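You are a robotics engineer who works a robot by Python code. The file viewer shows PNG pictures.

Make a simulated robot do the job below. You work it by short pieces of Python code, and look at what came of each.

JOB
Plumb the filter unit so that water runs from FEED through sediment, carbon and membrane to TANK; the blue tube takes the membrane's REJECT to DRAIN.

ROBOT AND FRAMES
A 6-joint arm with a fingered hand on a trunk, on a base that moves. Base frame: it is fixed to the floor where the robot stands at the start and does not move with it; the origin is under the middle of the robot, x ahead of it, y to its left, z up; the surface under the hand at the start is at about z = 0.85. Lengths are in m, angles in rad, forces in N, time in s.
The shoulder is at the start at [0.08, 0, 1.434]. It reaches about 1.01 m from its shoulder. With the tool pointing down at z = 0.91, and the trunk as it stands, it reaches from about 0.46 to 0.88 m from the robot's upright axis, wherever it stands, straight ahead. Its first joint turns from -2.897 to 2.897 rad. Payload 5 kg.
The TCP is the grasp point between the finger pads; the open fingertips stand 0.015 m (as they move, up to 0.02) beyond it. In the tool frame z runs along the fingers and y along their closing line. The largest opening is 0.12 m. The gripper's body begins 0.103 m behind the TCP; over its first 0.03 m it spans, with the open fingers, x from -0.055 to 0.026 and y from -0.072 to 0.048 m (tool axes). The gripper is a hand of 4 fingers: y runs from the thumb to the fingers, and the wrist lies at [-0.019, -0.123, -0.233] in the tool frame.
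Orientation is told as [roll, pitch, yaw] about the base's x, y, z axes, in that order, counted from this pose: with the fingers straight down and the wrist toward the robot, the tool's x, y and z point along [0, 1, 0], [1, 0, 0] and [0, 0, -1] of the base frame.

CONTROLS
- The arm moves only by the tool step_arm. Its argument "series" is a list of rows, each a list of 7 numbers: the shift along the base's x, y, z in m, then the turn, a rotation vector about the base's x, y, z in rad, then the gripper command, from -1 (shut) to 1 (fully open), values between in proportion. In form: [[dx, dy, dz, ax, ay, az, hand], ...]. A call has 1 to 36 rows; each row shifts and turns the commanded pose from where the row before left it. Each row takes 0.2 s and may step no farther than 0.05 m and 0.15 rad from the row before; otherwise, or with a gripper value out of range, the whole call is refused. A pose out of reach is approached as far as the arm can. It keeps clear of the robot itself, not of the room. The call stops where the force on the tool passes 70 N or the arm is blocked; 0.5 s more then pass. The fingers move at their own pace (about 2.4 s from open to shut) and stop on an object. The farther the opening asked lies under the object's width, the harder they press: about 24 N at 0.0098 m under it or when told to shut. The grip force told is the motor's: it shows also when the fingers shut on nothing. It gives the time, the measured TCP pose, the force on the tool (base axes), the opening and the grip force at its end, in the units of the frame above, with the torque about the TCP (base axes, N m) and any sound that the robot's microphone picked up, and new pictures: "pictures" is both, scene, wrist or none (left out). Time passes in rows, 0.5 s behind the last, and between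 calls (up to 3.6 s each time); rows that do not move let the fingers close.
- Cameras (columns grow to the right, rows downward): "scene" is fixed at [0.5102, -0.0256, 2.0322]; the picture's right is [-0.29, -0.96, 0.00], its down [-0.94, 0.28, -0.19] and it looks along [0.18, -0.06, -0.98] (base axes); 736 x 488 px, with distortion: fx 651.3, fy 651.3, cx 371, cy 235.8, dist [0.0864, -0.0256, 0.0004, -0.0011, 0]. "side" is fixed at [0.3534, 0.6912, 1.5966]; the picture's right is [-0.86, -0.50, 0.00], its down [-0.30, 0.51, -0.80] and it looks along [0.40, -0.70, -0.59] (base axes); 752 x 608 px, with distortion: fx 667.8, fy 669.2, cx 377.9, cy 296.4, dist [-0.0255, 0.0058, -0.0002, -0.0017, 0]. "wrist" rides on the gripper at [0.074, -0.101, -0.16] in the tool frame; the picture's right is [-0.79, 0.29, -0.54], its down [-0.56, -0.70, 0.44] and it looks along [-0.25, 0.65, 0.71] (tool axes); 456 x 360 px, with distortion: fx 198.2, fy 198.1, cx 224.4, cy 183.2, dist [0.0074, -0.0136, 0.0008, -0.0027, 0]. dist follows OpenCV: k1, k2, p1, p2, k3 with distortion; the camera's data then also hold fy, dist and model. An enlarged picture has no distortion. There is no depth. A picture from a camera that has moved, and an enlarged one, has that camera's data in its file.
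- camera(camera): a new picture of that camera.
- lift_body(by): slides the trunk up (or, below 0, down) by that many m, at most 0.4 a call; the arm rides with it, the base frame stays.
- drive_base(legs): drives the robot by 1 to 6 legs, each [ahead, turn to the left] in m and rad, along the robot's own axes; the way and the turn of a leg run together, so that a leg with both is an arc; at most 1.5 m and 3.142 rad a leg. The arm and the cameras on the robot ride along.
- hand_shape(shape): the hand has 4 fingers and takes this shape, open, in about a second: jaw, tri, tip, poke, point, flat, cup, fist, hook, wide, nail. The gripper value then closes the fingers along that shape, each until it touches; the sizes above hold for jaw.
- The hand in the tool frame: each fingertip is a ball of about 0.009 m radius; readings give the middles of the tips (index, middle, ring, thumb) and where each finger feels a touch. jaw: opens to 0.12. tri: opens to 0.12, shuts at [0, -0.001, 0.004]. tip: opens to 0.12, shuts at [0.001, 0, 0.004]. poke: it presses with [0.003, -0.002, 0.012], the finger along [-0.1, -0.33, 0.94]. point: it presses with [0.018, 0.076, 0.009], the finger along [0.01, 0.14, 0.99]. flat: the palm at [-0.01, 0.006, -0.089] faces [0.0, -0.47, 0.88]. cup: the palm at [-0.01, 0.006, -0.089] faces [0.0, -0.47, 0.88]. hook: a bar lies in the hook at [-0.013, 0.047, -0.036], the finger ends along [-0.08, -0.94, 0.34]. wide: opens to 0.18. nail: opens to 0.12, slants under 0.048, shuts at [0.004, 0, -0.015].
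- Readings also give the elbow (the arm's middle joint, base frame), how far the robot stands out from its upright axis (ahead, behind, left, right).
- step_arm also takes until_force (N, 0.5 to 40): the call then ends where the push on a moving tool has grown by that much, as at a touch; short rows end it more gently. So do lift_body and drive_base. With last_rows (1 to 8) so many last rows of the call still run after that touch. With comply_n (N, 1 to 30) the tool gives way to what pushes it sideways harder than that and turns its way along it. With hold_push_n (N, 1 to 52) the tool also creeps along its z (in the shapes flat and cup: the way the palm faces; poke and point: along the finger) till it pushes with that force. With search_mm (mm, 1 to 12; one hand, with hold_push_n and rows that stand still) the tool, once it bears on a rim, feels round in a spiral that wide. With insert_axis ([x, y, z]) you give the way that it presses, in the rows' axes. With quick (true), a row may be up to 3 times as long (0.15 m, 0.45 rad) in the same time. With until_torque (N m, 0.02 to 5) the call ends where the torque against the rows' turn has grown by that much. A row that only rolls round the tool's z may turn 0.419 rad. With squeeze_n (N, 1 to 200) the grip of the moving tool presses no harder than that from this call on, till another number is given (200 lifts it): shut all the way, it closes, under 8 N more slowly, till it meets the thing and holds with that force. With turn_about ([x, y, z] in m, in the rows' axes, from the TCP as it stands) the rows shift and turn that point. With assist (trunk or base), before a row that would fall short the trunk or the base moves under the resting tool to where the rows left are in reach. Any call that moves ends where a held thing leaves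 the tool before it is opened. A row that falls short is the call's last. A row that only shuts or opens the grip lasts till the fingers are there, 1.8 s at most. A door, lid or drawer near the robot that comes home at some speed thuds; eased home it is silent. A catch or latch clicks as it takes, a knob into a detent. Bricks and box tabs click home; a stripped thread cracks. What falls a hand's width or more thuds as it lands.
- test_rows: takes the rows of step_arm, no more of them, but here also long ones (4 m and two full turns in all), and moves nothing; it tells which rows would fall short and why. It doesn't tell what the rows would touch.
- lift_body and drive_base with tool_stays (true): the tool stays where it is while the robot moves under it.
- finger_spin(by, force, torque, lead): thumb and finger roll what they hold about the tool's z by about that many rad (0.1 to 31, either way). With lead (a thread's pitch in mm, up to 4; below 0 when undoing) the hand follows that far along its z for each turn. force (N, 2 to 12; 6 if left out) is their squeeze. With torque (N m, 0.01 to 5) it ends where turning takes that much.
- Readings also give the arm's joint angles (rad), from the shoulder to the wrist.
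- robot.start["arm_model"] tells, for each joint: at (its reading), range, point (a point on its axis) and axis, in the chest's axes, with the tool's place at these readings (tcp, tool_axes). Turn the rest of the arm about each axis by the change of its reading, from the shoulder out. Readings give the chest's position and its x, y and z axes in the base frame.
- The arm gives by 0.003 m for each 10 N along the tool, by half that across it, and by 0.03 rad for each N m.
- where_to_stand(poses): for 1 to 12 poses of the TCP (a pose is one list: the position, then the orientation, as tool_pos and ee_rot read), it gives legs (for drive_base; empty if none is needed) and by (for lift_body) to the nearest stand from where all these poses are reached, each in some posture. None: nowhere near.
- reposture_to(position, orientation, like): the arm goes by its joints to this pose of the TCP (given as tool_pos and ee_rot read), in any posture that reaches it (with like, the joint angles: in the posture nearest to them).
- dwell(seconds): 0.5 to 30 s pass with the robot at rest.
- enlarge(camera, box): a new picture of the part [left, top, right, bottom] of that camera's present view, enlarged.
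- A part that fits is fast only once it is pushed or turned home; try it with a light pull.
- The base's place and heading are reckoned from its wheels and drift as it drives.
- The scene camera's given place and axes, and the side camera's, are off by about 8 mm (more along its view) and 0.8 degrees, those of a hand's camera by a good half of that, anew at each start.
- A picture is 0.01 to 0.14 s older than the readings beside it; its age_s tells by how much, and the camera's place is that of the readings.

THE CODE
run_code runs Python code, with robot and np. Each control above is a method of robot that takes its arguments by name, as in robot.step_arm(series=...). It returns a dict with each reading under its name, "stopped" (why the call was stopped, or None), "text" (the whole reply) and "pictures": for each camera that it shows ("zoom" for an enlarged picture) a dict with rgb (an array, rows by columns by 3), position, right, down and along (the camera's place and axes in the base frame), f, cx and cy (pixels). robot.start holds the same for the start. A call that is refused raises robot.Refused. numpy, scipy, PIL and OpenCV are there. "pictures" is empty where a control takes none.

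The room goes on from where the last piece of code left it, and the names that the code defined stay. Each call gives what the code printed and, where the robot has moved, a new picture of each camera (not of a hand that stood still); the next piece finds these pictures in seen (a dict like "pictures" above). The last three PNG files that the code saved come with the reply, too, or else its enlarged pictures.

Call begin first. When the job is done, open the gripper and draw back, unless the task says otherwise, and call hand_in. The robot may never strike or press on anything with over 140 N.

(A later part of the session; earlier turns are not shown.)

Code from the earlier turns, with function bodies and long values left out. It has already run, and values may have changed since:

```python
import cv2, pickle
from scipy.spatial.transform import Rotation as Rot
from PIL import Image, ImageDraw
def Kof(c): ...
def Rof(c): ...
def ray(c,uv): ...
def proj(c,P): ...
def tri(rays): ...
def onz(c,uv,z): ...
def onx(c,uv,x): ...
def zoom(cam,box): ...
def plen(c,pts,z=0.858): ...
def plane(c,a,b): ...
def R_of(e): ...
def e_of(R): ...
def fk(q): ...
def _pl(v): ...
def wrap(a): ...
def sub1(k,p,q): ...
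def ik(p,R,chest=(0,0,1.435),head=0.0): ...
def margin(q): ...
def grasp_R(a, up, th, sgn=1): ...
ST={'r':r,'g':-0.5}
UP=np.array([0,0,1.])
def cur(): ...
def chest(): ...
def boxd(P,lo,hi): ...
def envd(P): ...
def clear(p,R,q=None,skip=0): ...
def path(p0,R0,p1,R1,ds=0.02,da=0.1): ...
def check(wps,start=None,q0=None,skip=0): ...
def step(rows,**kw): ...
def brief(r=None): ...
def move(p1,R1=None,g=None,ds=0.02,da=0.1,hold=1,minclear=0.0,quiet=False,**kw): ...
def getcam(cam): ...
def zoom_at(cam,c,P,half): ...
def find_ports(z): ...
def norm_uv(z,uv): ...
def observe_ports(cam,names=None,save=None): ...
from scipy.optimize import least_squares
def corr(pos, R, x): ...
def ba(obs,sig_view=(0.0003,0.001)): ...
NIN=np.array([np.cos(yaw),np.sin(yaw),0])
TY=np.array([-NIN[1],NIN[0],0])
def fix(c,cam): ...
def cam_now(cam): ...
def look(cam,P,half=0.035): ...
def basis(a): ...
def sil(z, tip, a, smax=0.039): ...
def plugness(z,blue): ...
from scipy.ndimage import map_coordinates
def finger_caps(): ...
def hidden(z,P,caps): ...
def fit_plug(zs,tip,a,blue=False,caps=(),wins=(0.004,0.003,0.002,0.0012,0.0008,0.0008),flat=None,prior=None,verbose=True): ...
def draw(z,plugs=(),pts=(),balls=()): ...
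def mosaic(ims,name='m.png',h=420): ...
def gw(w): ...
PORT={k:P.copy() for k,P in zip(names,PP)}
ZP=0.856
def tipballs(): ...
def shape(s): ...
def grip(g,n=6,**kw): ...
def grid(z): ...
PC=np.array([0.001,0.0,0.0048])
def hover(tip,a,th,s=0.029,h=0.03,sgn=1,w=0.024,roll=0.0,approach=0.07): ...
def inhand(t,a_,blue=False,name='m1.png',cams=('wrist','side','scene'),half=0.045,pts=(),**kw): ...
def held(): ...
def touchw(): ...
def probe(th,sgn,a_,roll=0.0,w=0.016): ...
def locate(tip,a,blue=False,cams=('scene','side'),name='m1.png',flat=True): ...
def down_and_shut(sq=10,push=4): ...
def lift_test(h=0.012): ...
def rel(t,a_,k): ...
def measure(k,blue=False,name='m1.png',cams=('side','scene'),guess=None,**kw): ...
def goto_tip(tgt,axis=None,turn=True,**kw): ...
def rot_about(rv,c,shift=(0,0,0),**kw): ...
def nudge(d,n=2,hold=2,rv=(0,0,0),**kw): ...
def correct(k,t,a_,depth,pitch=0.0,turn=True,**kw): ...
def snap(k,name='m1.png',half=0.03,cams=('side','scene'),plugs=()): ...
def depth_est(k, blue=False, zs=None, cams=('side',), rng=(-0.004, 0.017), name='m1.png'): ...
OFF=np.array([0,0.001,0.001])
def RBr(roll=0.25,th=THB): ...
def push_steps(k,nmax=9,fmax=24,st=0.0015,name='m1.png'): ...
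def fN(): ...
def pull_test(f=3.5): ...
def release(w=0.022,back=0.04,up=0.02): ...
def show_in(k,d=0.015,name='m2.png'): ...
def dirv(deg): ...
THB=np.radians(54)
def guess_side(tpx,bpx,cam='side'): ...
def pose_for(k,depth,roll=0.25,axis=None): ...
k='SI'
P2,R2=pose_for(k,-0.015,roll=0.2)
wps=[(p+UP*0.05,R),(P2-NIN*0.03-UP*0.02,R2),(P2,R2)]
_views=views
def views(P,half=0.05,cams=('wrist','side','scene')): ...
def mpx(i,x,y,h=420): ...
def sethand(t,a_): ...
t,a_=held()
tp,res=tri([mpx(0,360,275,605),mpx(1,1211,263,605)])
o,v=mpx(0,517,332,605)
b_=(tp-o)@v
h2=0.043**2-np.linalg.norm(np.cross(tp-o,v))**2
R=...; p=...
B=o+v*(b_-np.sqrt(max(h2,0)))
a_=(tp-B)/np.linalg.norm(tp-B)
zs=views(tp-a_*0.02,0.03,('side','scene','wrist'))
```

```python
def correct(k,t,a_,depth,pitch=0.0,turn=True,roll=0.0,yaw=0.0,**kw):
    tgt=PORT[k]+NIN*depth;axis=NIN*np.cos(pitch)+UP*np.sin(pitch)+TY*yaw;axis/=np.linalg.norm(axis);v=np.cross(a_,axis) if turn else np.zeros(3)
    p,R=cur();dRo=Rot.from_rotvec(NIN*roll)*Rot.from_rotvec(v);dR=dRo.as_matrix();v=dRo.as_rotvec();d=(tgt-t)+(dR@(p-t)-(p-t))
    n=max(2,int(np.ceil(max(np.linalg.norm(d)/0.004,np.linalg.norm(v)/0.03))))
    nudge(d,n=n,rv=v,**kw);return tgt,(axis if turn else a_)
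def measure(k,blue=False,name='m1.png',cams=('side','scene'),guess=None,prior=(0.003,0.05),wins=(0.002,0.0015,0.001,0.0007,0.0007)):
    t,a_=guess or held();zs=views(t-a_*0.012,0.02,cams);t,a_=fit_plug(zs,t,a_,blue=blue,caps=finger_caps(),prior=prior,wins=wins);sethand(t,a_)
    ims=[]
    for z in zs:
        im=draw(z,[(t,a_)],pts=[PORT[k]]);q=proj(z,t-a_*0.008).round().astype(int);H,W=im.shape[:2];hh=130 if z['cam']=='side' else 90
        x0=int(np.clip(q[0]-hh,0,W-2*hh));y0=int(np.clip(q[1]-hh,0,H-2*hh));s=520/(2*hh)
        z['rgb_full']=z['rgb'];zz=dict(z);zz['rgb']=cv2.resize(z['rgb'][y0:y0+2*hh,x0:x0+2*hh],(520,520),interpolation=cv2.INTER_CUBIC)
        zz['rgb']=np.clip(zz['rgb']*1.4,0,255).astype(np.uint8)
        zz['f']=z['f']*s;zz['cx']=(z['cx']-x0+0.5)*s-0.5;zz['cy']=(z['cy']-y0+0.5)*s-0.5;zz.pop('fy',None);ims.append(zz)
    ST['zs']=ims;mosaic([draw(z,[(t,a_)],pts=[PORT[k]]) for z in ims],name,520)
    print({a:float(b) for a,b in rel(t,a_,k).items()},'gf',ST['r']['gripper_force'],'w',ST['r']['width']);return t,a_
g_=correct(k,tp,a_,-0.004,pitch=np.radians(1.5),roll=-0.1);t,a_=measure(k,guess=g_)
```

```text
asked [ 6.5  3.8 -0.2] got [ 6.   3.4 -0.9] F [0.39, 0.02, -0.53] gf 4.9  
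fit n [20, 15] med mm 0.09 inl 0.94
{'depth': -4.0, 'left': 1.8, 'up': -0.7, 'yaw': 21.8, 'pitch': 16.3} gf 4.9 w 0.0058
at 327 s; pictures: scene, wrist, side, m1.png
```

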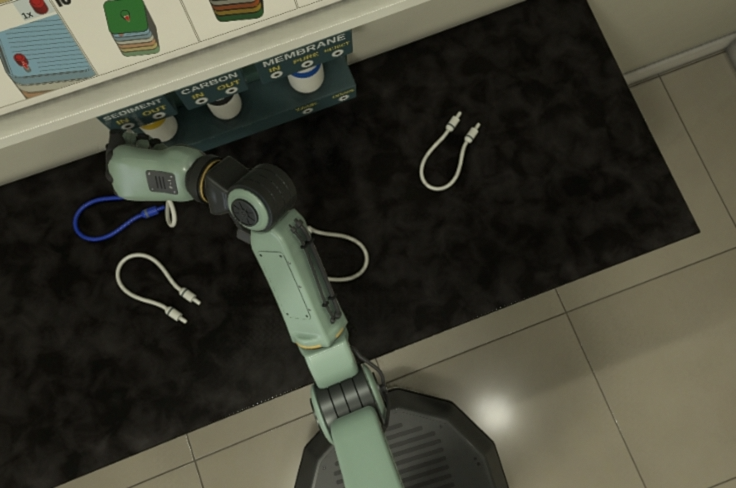

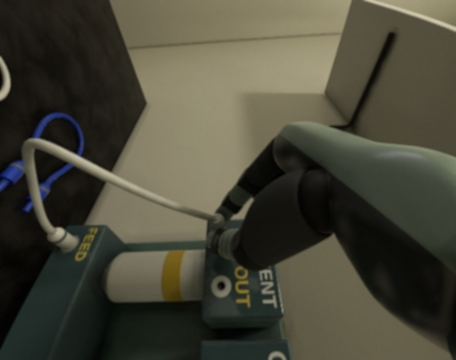

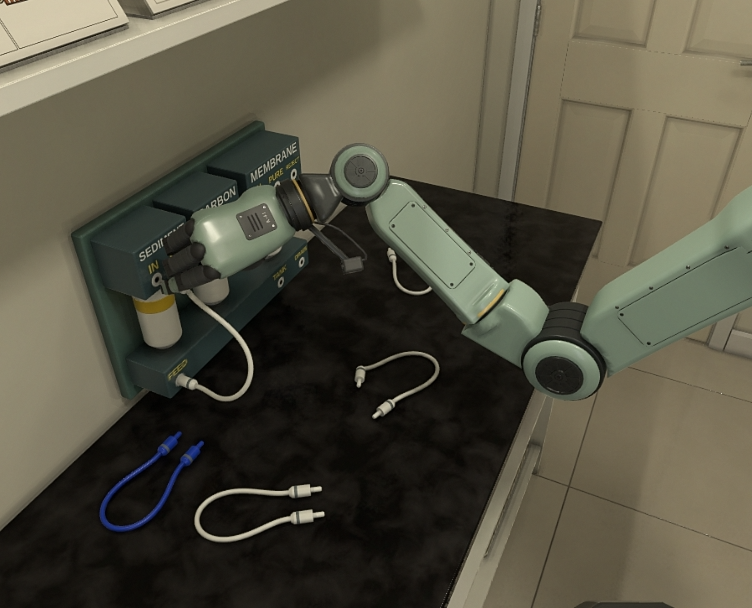

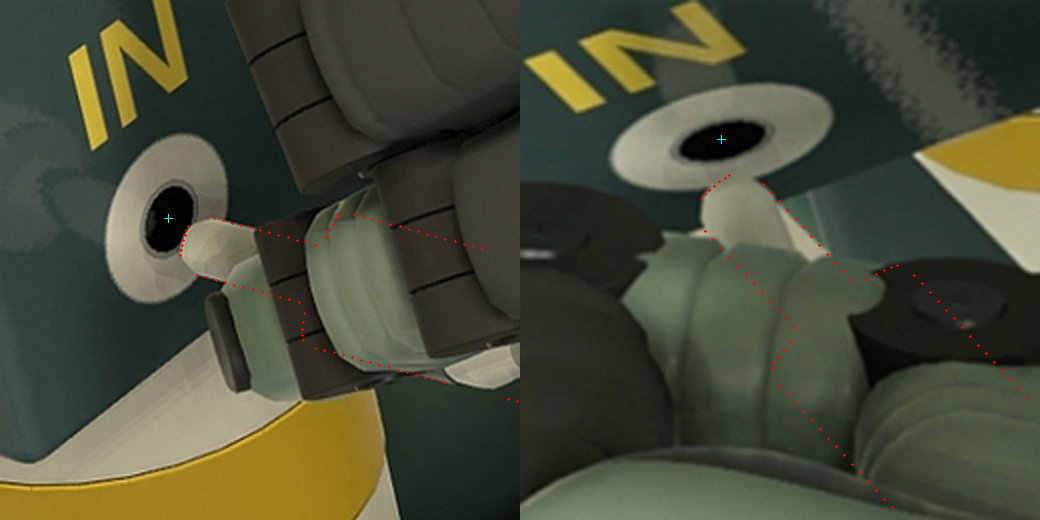

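```python
def fit_plug(zs,tip,a,blue=False,caps=(),wins=(0.004,0.003,0.002,0.0012,0.0008,0.0008),flat=None,prior=None,verbose=True):
    tip=np.array(tip,float);a=np.array(a,float);a/=np.linalg.norm(a);Ls=[plugness(z,blue) for z in zs];a0=a.copy();c0=tip-a*0.02
    ps_,pa_=prior or (0.01,0.5)
    for w in wins:
        M=[]
        for z,L in zip(zs,Ls):
            s_,rv,o=sil(z,tip,a);P=tip-np.outer(s_,a)+rv;ok=~hidden(z,P,caps);s_,rv,o,P=s_[ok],rv[ok],o[ok],P[ok]
            if len(P)<4: M.append(None);continue
            uv=proj(z,P);nn=proj(z,P+o*0.001)-uv;sc=np.linalg.norm(nn,axis=1);nn/=sc[:,None];k=np.median(sc)*1000
            t=np.arange(-w*k-1,w*k+1.01,0.5);X=uv[:,0,None]+nn[:,0,None]*t;Y=uv[:,1,None]+nn[:,1,None]*t
            pr=map_coordinates(L,[Y,X],order=1,mode='nearest');gd=pr[:,:-4]-pr[:,4:];gd=gd*(1-0.3*(t[2:-2]/(w*k))**2);j=gd.argmax(1);st=gd.max(1);ok=(st>9)&(j>0)&(j<gd.shape[1]-1)
            M.append((s_[ok],rv[ok],(uv+nn*t[2:-2][j][:,None])[ok],nn[ok],k))
        u,v=basis(a);fs=max(1,w/0.001)
        def pose(x):
            aa=a+u*x[3]+v*x[4];aa/=np.linalg.norm(aa);return tip-a*0.02+x[:3]+aa*0.02,aa
        def edge(x):
            t_,aa=pose(x);r_=[]
            for z,m in zip(zs,M):
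                if m is None or len(m[0])<3: continue
                r_+=list(((proj(z,t_-np.outer(m[0],aa)+m[1])-m[2])*m[3]).sum(1)/m[4]/0.0002)
            return np.array(r_)
        def f(x):
            t_,aa=pose(x);e=edge(x);r_=list(0.6*np.sign(e)*fs*np.sqrt(np.log1p((e/fs)**2)))
            if flat is not None: r_+=[(t_[2]-flat)/0.00005,aa[2]/0.001]
            return np.array(r_+list((t_-aa*0.02-c0)/ps_)+list((aa-a0)/pa_))
        s=least_squares(f,np.zeros(5),x_scale=[1e-3]*3+[0.05]*2);r_=edge(s.x);tip,a=pose(s.x)
    if verbose: print('fit n',[0 if m is None else len(m[0]) for m in M],'med mm',round(float(np.median(np.abs(r_))*0.2),2) if len(r_) else None,'inl',round(float(np.mean(np.abs(r_)<2)),2) if len(r_) else None)
    return tip,a
tp,res=tri([mpx(0,194,244,520),mpx(1,735,186,520)]);print(res,rel(tp,NIN,k))
t,a_=measure(k,guess=(tp,g_[1]),prior=(0.001,0.015),wins=(0.001,0.0007,0.0007))
```

```text
[np.float64(1.6202509107534618e-06), np.float64(1.6202509106721096e-06)] {'depth': np.float64(-3.6), 'left': np.float64(0.6), 'up': np.float64(-2.0), 'yaw': np.float64(-0.0), 'pitch': np.float64(0.0)}
fit n [17, 8] med mm 0.07 inl 0.96
{'depth': -3.8, 'left': 0.5, 'up': -1.6, 'yaw': 0.2, 'pitch': 1.4} gf 4.9 w 0.0058
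at 327 s; pictures: m1.png
```

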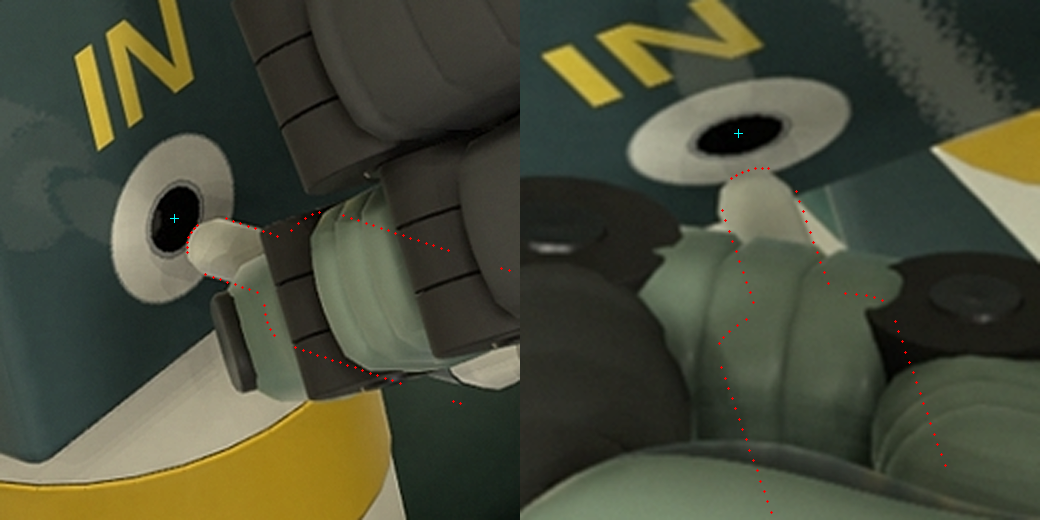

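```python
def fine(k,t,a_,blue=False,depth=-0.003,tol=0.45,n=4):
    for i in range(n):
        d=rel(t,a_,k)
        if abs(d['left'])<tol and abs(d['up'])<tol and d['depth']>depth*1e3-1.5 and i>0: return True,t,a_
        g_=correct(k,t,a_,depth,turn=False);t,a_=measure(k,blue=blue,guess=g_,prior=(0.001,0.015),wins=(0.0015,0.001,0.0007,0.0007))
    d=rel(t,a_,k);return abs(d['left'])<tol and abs(d['up'])<tol,t,a_
ok,t,a_=fine(k,t,a_);print(ok)
def first_push(k,t,target=0.0105,fmax=5.5,name='m2.png'):
    d0=(t-PORT[k])@NIN;trav=0;ims=[];n=0
    while True:
        st=0.002;r=nudge(NIN*st,n=2,hold=2);trav+=st;F=-fN();est=d0+trav-max(F,0)/1800;print('    est depth',round(est*1e3,1),r.get('touch'),r.get('heard',''))
        z=look('side',PORT[k]-NIN*0.012,0.02);ims.append(cv2.resize(z['rgb'][220:400,260:460],(400,360)))
        if F>fmax or est>target or r['stopped'] or (F>2.2 and est<0.0015): break
    while len(ims)%4: ims.append(ims[0]*0)
    Image.fromarray(np.vstack([np.hstack(ims[i:i+4]) for i in range(0,len(ims),4)])).save(name);return est
if ok: est=first_push(k,t)
```

```text
asked [ 0.8 -0.5  1.6] got [ 1.5 -0.3  1.6] F [0.05, -0.08, -0.35] gf 4.3  
fit n [16, 15] med mm 0.06 inl 0.97
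{'depth': -2.8, 'left': 0.1, 'up': 0.5, 'yaw': 0.4, 'pitch': 1.4} gf 4.3 w 0.0058
asked [-0.2 -0.1 -0.5] got [-0.1  0.1 -0.2] F [-0.04, -0.23, -0.3] gf 4.6  
fit n [14, 15] med mm 0.07 inl 0.97
{'depth': -2.9, 'left': 0.1, 'up': 0.3, 'yaw': 0.5, 'pitch': 1.4} gf 4.6 w 0.0058
True
asked [2. 0. 0.] got [ 1.5 -0.9 -0.1] F [-0.13, 0.21, -0.24] gf 4.2  
    est depth -1.0 [[0.0015, 0.0066, 0.0076], None, None, [0.0023, -0.009, 0.004]] 
asked [2. 0. 0.] got [1. 1. 0.] F [0.01, 0.42, -0.07] gf 4.4  
    est depth 1.1 [[0.0023, 0.0058, 0.0071], None, None, [0.0023, -0.0088, 0.0035]] 
asked [2. 0. 0.] got [ 3.2 -0.1 -0.2] F [-0.25, -0.14, -0.09] gf 4.6  
    est depth 2.9 [[0.0013, 0.0057, 0.0072], None, None, [0.0018, -0.0092, 0.0041]] 
asked [2. 0. 0.] got [ 0.6  0.4 -0.1] F [-1.21, -0.42, 0.38] gf 4.4  
    est depth 4.4 [[0.0015, 0.0062, 0.0062], None, None, [0.002, -0.0093, 0.0042]] 
asked [2. 0. 0.] got [3.  1.6 0.2] F [-2.7, -0.2, -0.05] gf 10.1  
    est depth 5.6 [[0.0022, 0.0058, 0.0071], None, None, [0.0024, -0.0085, 0.0041]] 
asked [2. 0. 0.] got [ 1.3 -1.  -0.4] F [-4.27, -1.06, -0.43] gf 9.4  
    est depth 6.6 [[0.0017, 0.0057, 0.0064], None, None, [0.0014, -0.0093, 0.0041]] 
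asked [2. 0. 0.] got [ 0.2 -0.9  0.3] F [-3.57, -0.26, 0.15] gf 9.3  
    est depth 9.1 [[0.0024, 0.0057, 0.0064], None, None, [0.0026, -0.0093, 0.0042]] 
asked [2. 0. 0.] got [0.9 0.1 0.6] F [-6.02, -0.48, 0.26] gf 10.1  
    est depth 9.7 [[0.0012, 0.0054, 0.007], None, None, [0.0022, -0.0093, 0.0039]]
at 336 s; pictures: scene, wrist, side, m1.png, m2.png
```

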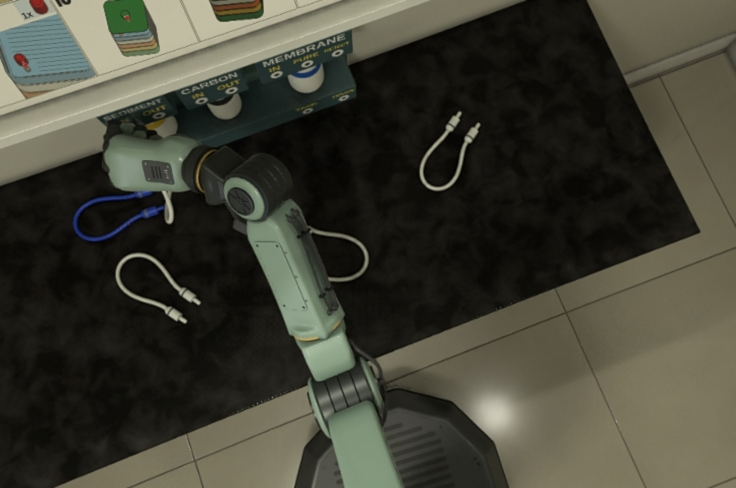

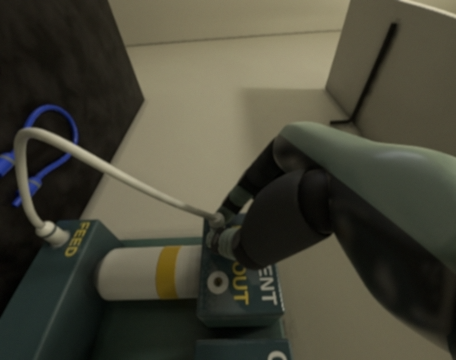

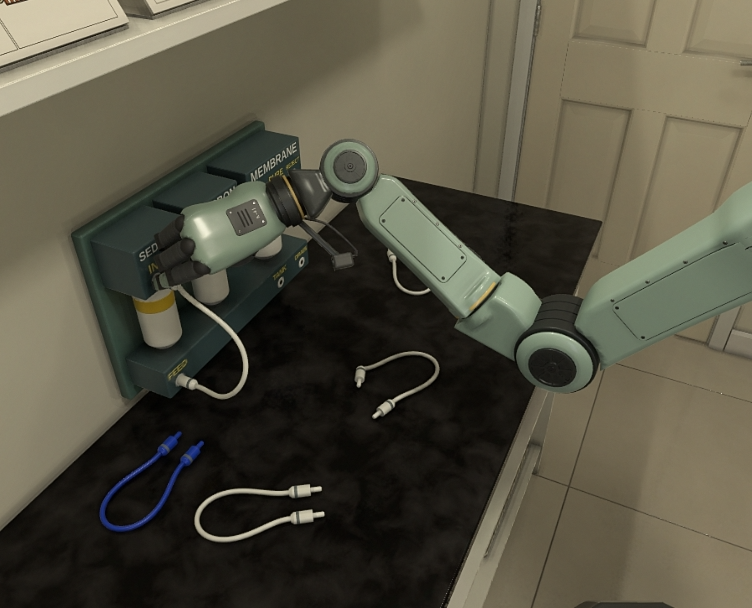

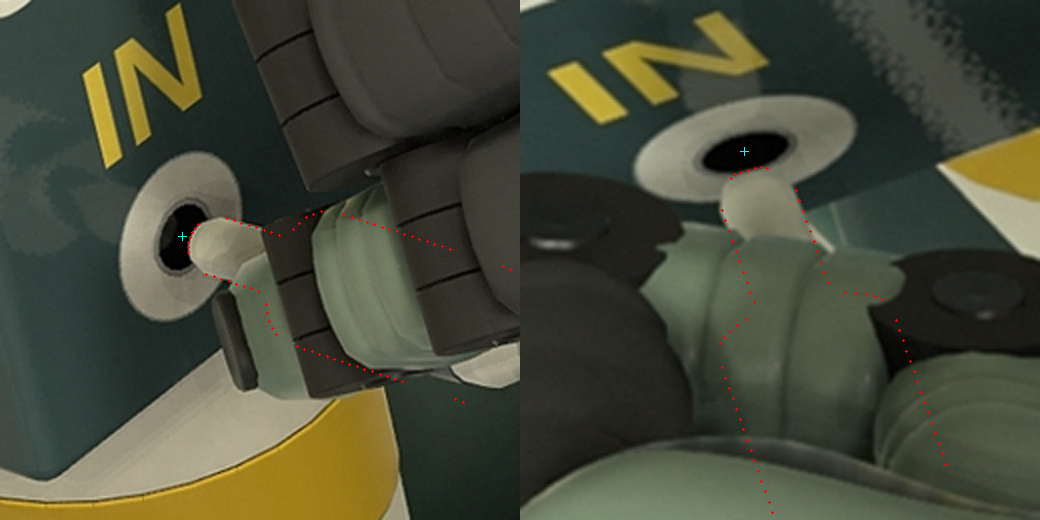

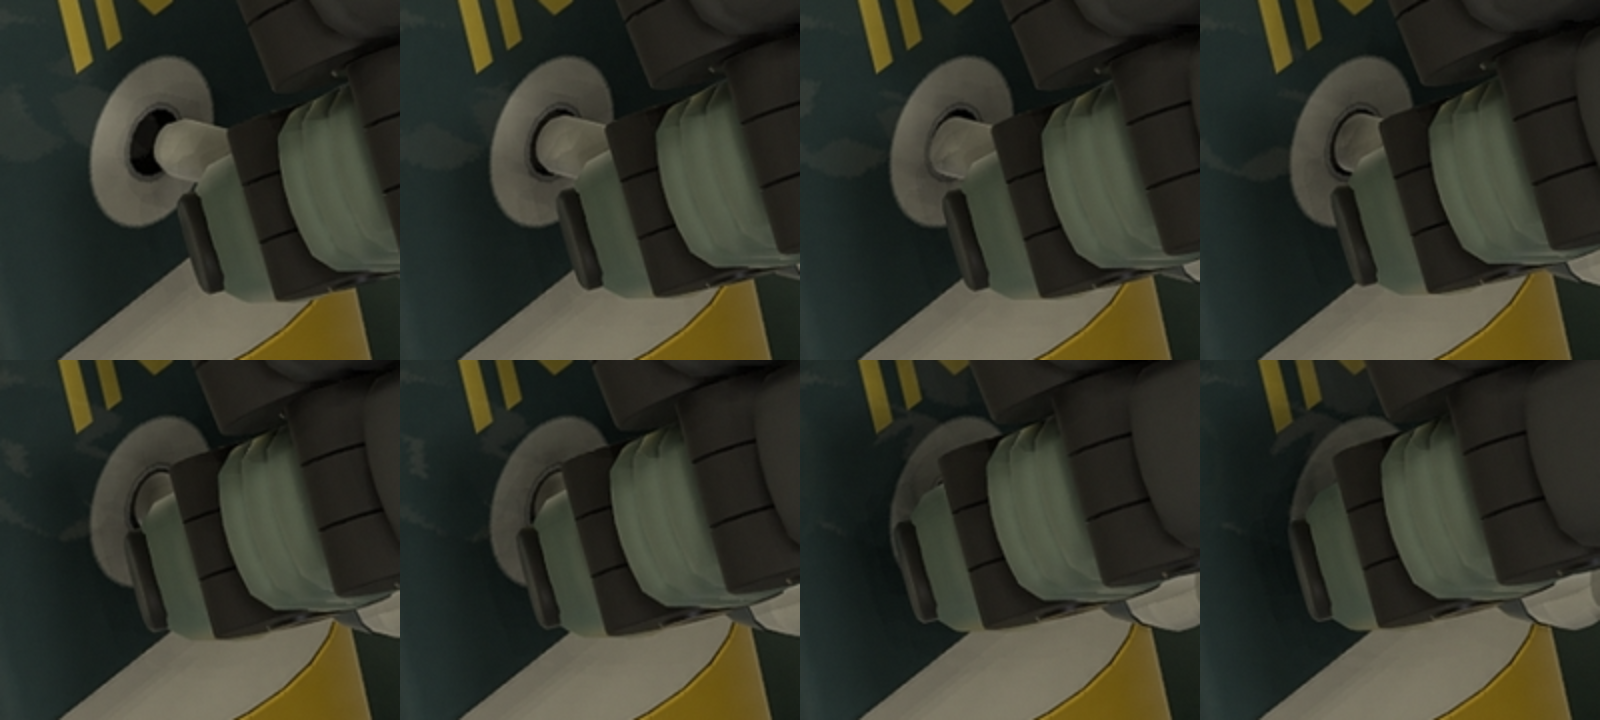

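```python
def regrasp(k,depth=0.0102,roll=0.25,w=0.022,s=0.0335):
    F=-fN()
    if F>1: nudge(-NIN*(F-0.5)/1800,n=2,hold=1)
    grip(gw(w),n=4)
    Rg=RBr(roll,np.radians(51));G=PORT[k]+NIN*(depth-s)-UP*0.0005+OFF;pg=G-Rg@PC
    move(pg,Rg,ds=0.003,da=0.04,hold=2)
    zs=views(PORT[k]-NIN*0.02,0.025,('side','scene','wrist'));mosaic([draw(z) for z in zs],'m1.png')
    r=grip(-1,n=7,squeeze_n=200);brief();return r
def push_home(k,fmax=22,name='m2.png'):
    ims=[];heard=None
    for i in range(12):
        F=-fN();r=nudge(NIN*(0.004 if F<7 and i<2 else 0.0015),n=2,hold=3);heard=r.get('heard');print('   ',r.get('touch'),r['width'],heard or '')
        z=look('side',PORT[k]-NIN*0.012,0.02);ims.append(cv2.resize(z['rgb'][220:400,260:460],(400,360)))
        if -fN()>fmax or r['stopped'] or heard or r['gripper_force']<12: break
    while len(ims)%4: ims.append(ims[0]*0)
    Image.fromarray(np.vstack([np.hstack(ims[i:i+4]) for i in range(0,len(ims),4)])).save(name);return heard
r=regrasp(k,depth=0.0098)
if r['gripper_force']>18: h=push_home(k);print(h)
```

```text
asked [-3.1  0.  -0. ] got [-0.4 -0.2 -0.4] F [-1.3, -0.3, -0.4] gf 4.5  
err mm [ 2.8  0.4 -1.4] deg [-0.01  0.17  0.  ] | t 340.0 pos [0.9289, 0.2279, 1.1009] rot [-0.887, -0.25, 1.651] F [-0.08, 0.42, 0.04] T [0.01, 0.0, 0.02] w 0.0204 gf 0.0 stop None {}
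t 342.2 pos [0.9298, 0.2252, 1.1009] rot [-0.891, -0.251, 1.648] F [0.93, -1.3, 0.19] T [-0.01, -0.03, -0.05] w 0.0097 gf 24.1 stop None {'touch': [[0.0037, 0.0082, 0.0048], None, None, [0.0009, -0.0058, 0.0027]]}
asked [4. 0. 0.] got [0.7 1.5 1.4] F [-4.03, -3.81, 0.72] gf 23.7  
    [[0.0038, 0.0079, 0.0036], None, None, [0.0022, -0.0064, 0.0026]] 0.0098 
asked [4. 0. 0.] got [ 1.7 -0.6  1.4] F [-7.73, -3.67, 0.2] gf 23.7  
    [[0.0041, 0.0074, 0.0037], None, None, [0.0033, -0.0072, 0.0024]] 0.0098 
asked [ 1.5 -0.   0. ] got [0.8 2.3 0.5] F [-10.15, -2.69, 0.04] gf 24.2  
    [[0.0041, 0.0071, 0.004], None, None, [0.0026, -0.0074, 0.0028]] 0.0093 
asked [ 1.5 -0.   0. ] got [ 0.3 -0.1  0.2] F [-10.94, -2.81, -0.1] gf 23.3  
    [[0.0037, 0.0065, 0.004], None, None, [0.0032, -0.0067, 0.0036]] 0.0094 
asked [ 1.5 -0.   0. ] got [ 0.5  0.1 -0.4] F [-13.27, -3.7, -0.42] gf 24.0  
    [[0.0041, 0.0068, 0.004], None, None, [0.0028, -0.0066, 0.0028]] 0.0095 
asked [ 1.5 -0.   0. ] got [ 0.6 -0.3  0.9] F [-15.68, -4.03, -0.15] gf 24.2  
    [[0.0045, 0.0065, 0.0041], None, None, [0.0032, -0.0069, 0.0035]] 0.0095 
asked [ 1.5 -0.   0. ] got [ 3.2 -0.1 -2.1] F [-12.48, -3.5, -0.32] gf 24.1  
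    [[0.0043, 0.0078, 0.0036], None, None, [0.0028, -0.0068, 0.0027]] 0.0095 snap
snap
at 350 s; pictures: scene, wrist, side, m1.png, m2.png
```

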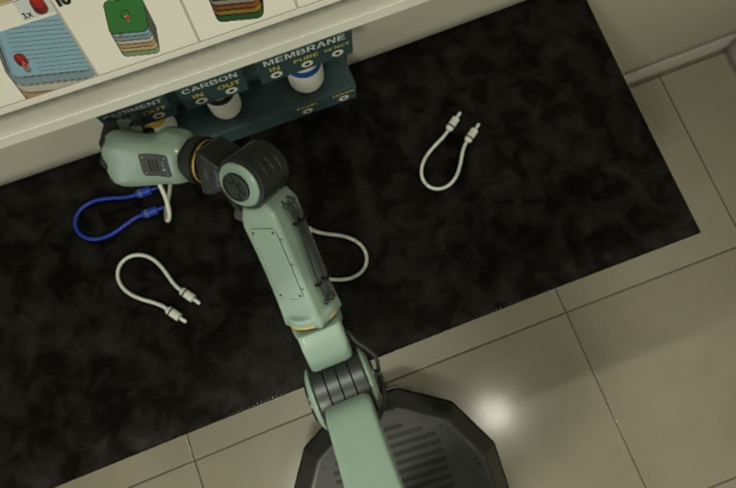

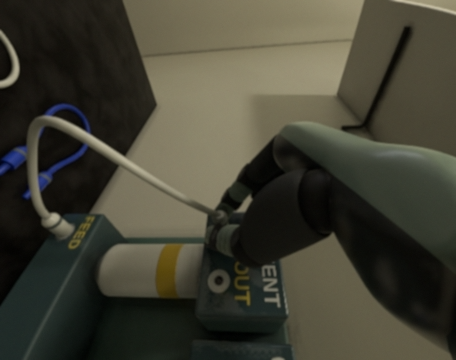

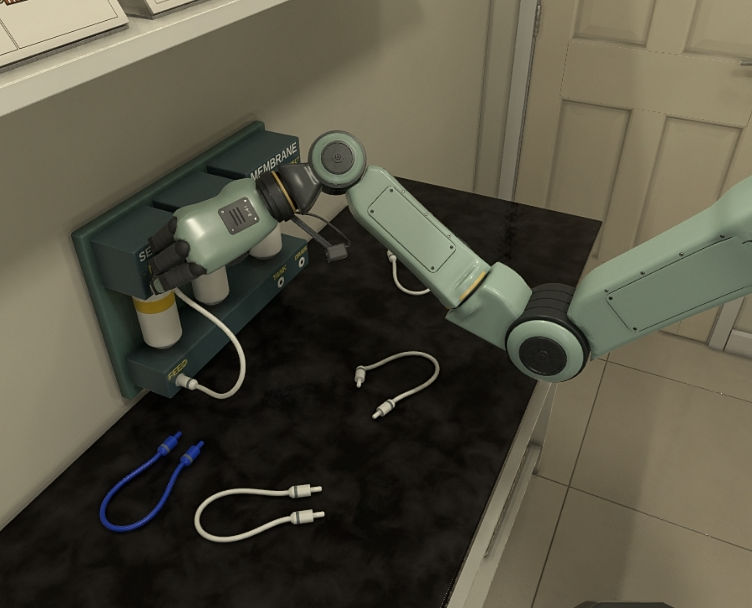

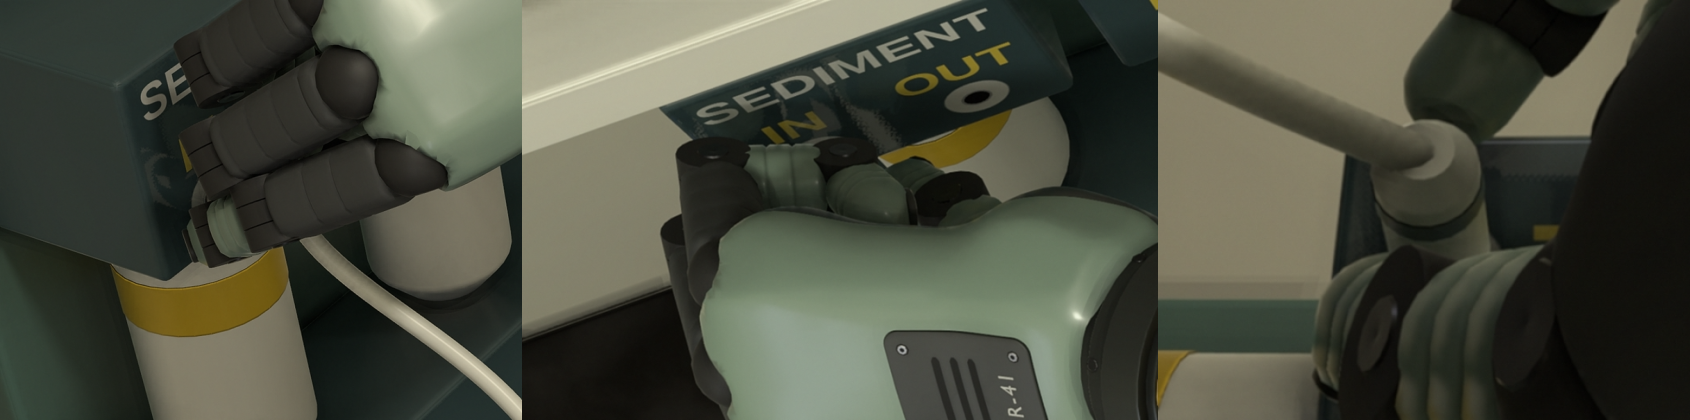

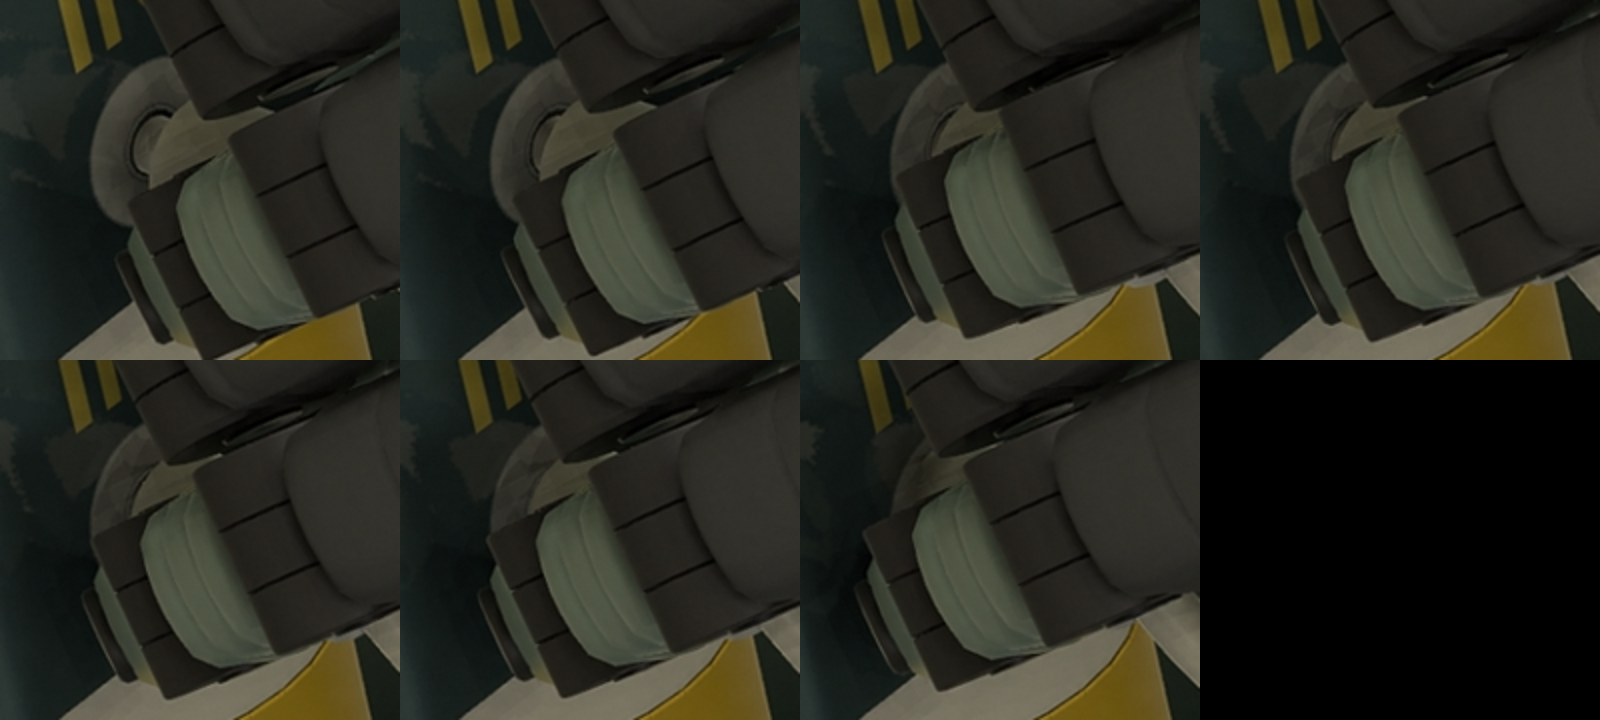

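```python
pull_test();release(w=0.022,back=0.035,up=0.025);p,R=cur();move(p+np.array([-0.06,-0.12,0.0]),quiet=True);show_in('SI')
move((0.80,-0.15,1.06),quiet=True)
tip,a=locate(np.array([0.7081,0.0992,ZP]),dirv(77))
```

```text
asked [-4. -0. -0.] got [-0.3  0.2  0.4] F [-4.15, -2.28, 0.14] gf 23.9  
asked [-4. -0. -0.] got [-0.9 -1.7  0.1] F [1.45, -2.32, 0.36] gf 24.0  
asked [-1.5 -0.  -0. ] got [-0.6  2.  -0.5] F [5.9, -1.83, 1.01] gf 24.3  
pull 5.7 None
asked [3.2 0.  0. ] got [0.4 0.1 0.3] F [0.23, -3.13, -0.56] gf 23.8  
t 357.6 pos [0.9106, 0.2221, 1.1484] rot [-0.888, -0.251, 1.65] F [-0.38, -0.43, -0.3] T [-0.01, 0.0, 0.02] w 0.0216 gf 0.0 stop None {}
fit n [77, 69] med mm 0.06 inl 1.0
plug [0.7077 0.0992 0.856 ] [0.2229 0.9748 0.0001] dir 77.1
at 363 s; pictures: scene, wrist, side, m2.png, m1.png
```

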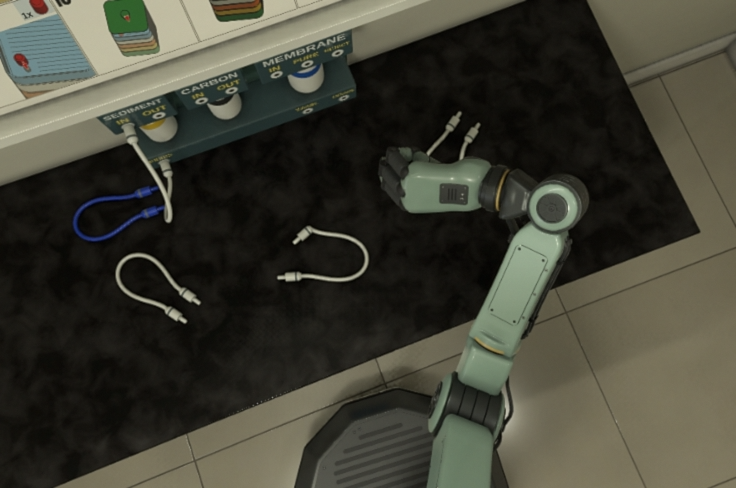

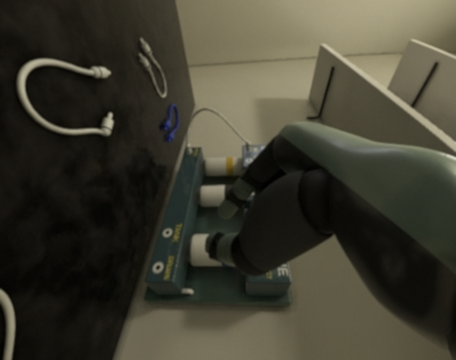

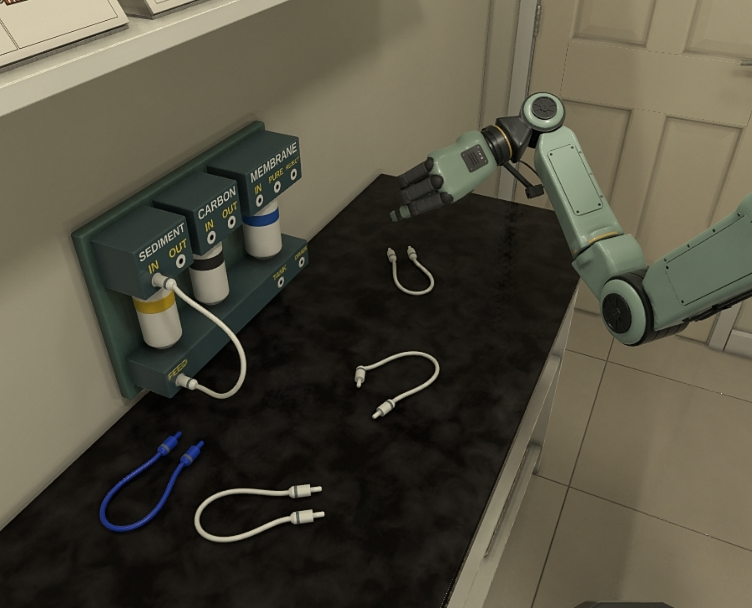

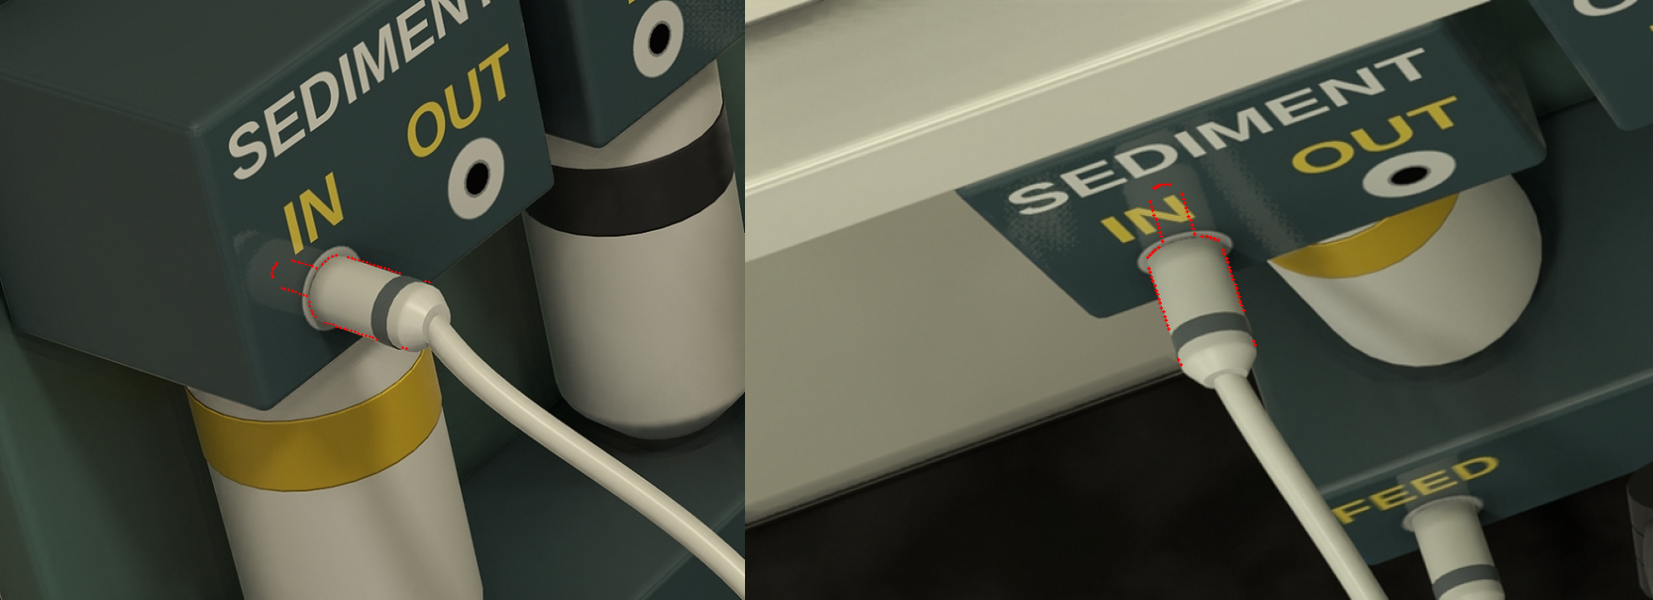

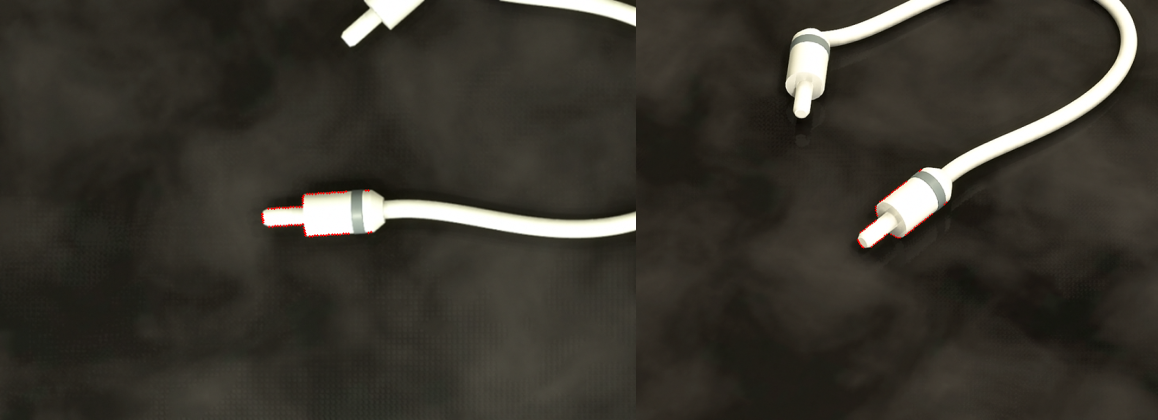

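```python
def upright_pick(tip,a,sgn=1,via=None):
    R1=grasp_R(a,UP,0,sgn);p1=tip-a*0.029-R1@PC
    for P_,R_ in (via or []): move(P_,R_,g=gw(0.023),quiet=True,da=0.12)
    move(p1+UP*0.06,R1,g=gw(0.023),quiet=True,da=0.12);move(p1+UP*0.011,R1,hold=2,quiet=True)
    down_and_shut(sq=10,push=4);lift_test(0.02)
def set_down():
    p,R=cur();move((p[0],p[1],0.873),ds=0.008,quiet=True)
    r=step([[0,0,-0.0015,0,0,0,-1]]*9,until_force=2);brief();grip(gw(0.025),n=4);p,R=cur();move(p+UP*0.06,ds=0.012,quiet=True);return p,R
upright_pick(tip,a,via=[((0.74,-0.02,0.99),grasp_R(dirv(-80),UP,0.3,-1))])
if ST['r']['gripper_force']>3:
    move((0.72,0.06,0.92),grasp_R(dirv(60),UP,0,1),ds=0.008,da=0.05,quiet=True)
    move((0.785,0.04,0.91),grasp_R(dirv(10),UP,0,1),ds=0.008,da=0.05,hold=3)
```

```text
down: pinch [0.7007 0.0706 0.8611] [[0.7227, 0.0699, 0.8497], None, None, None] True
t 374.0 pos [0.7005, 0.0699, 0.8658] rot [0.004, -0.003, -0.221] F [0.29, -0.23, 3.8] T [-0.01, -0.06, 0.01] w 0.008 gf 9.9 stop None {'touch': [[0.0033, 0.0091, 0.0089], None, None, [0.0006, -0.0073, 0.0055]]}
pinch [0.7007 0.0709 0.861 ] [[0.7101, 0.0712, 0.8569], None, None, [0.6935, 0.0721, 0.8603]]
t 376.9 pos [0.7004, 0.0689, 0.8827] rot [0.004, 0.003, -0.222] F [0.06, 0.03, -0.25] T [-0.01, 0.03, -0.01] w 0.008 gf 10.1 stop None {'touch': [[0.0021, 0.0053, 0.0074], None, None, [0.0001, -0.0081, 0.0064]]}
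pinch [0.7006 0.0699 0.8779] [[0.706, 0.0698, 0.8753], None, None, [0.6925, 0.0708, 0.8763]]
err mm [-1.3 -1.4  0.1] deg [-0.23 -0.04  0.07] | t 383.1 pos [0.7837, 0.0386, 0.9101] rot [0.0, -0.004, -1.395] F [0.13, -0.06, -0.06] T [0.0, -0.01, -0.02] w 0.0077 gf 9.7 stop None {'touch': [[0.0021, 0.0059, 0.0078], None, None, [0.0013, -0.0082, 0.0057]]}
at 383 s; pictures: scene, wrist, side
```

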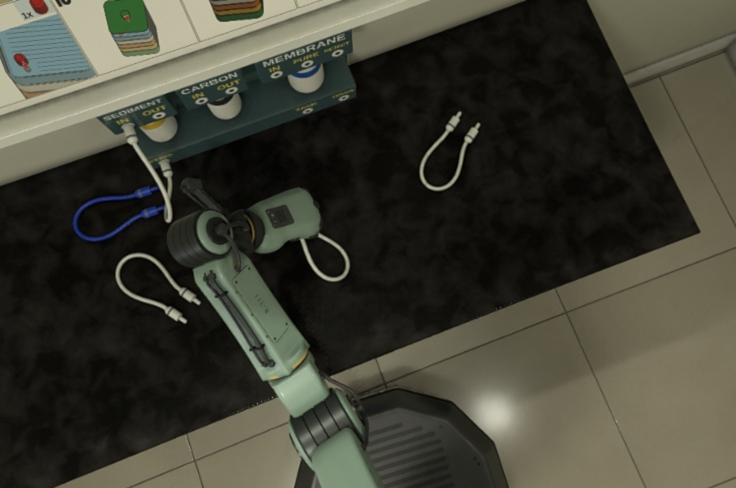

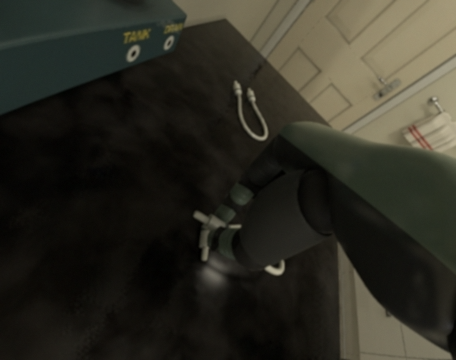

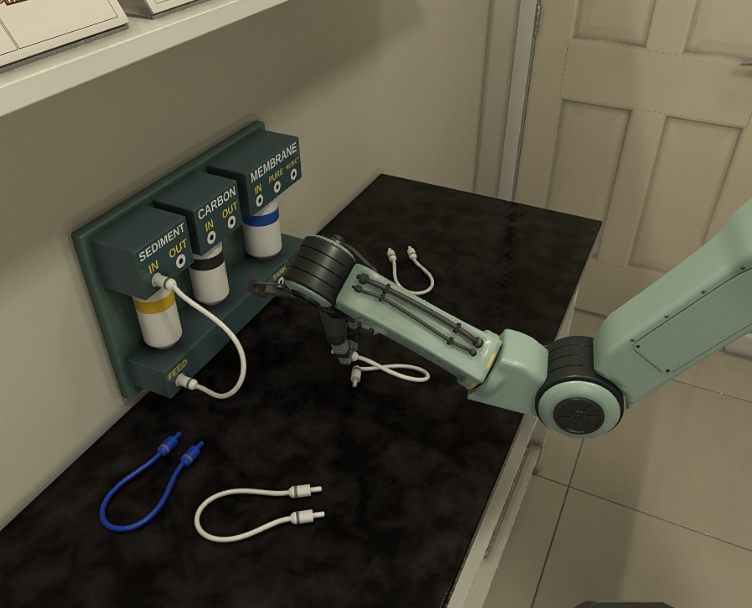

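```python
tf,af=locate(*guess_side((354,386),(358,368)),cams=('side','wrist'))
p,R=cur();t1,a1=inhand(p+R@(PC+[0.029,0,0.003]),R[:,0],cams=('wrist','side'),prior=(0.002,0.1),name='m2.png')
```

```text
fit n [41, 48] med mm 0.16 inl 0.78
plug [0.7662 0.0558 0.856 ] [-0.4737  0.8807 -0.0002] dir 118.3
fit n [55, 0] med mm 0.06 inl 0.98
tip [0.8137 0.0467 0.9016] axis [0.9774 0.2104 0.0221] | tool: s mm 29.9 off mm [ 0.  -1.7  4.4] tilt -1.3 side -2.1
at 383 s; pictures: m1.png, m2.png
```

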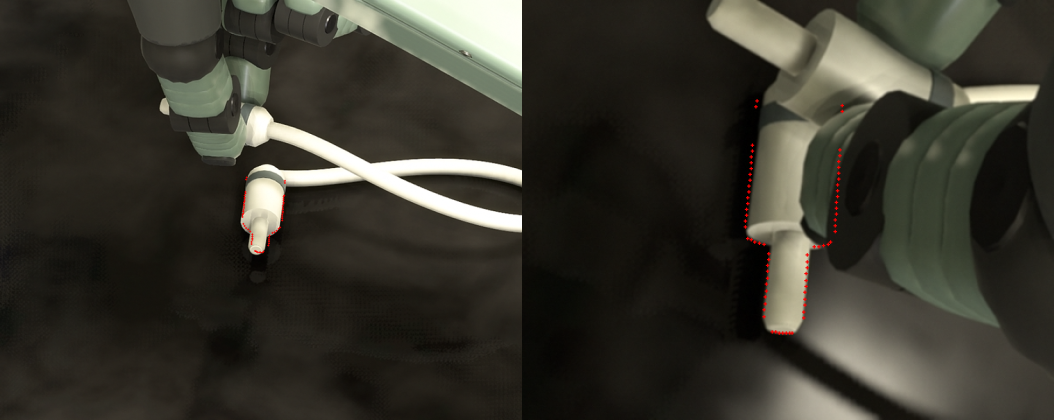

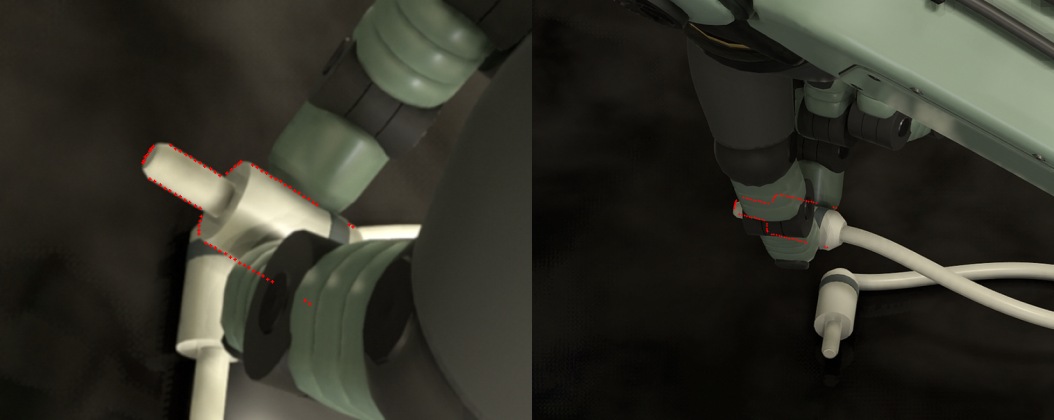

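```python
sup=tf-af*0.029;sup[2]=ZP+0.0075+0.0032
ah=dirv(12);ax=ah*np.cos(0.17)-UP*np.sin(0.17);tgt=sup+ax*0.059
goto_tip(tgt+UP*0.02,axis=ax,quiet=True);goto_tip(tgt+UP*0.0005,axis=ax,ds=0.003,hold=3)
zs=views(tgt-ax*0.03,0.04,('side','wrist'));ims=[z['rgb'] for z in zs]
tf2,af2=fit_plug(zs[:1],tf,af,flat=ZP,prior=(0.003,0.1));print(tf2,af2);mosaic(ims,'m1.png',500)
```

```text
err mm [1.6 0.6 4.1] deg [-0.33  0.12 -0.21] | t 387.4 pos [0.8106, 0.0354, 0.8756] rot [-0.195, -0.015, -1.4] F [0.24, -0.09, 4.73] T [-0.02, 0.0, 0.0] w 0.0033 gf 5.1 stop None {'touch': [[0.0022, 0.0034, 0.0094], None, None, [0.002, -0.004, 0.0077]]}
fit n [61] med mm 0.0 inl 1.0
[0.7694 0.0584 0.856 ] [-0.3906  0.9206 -0.    ]
at 388 s; pictures: scene, wrist, side, m1.png
```

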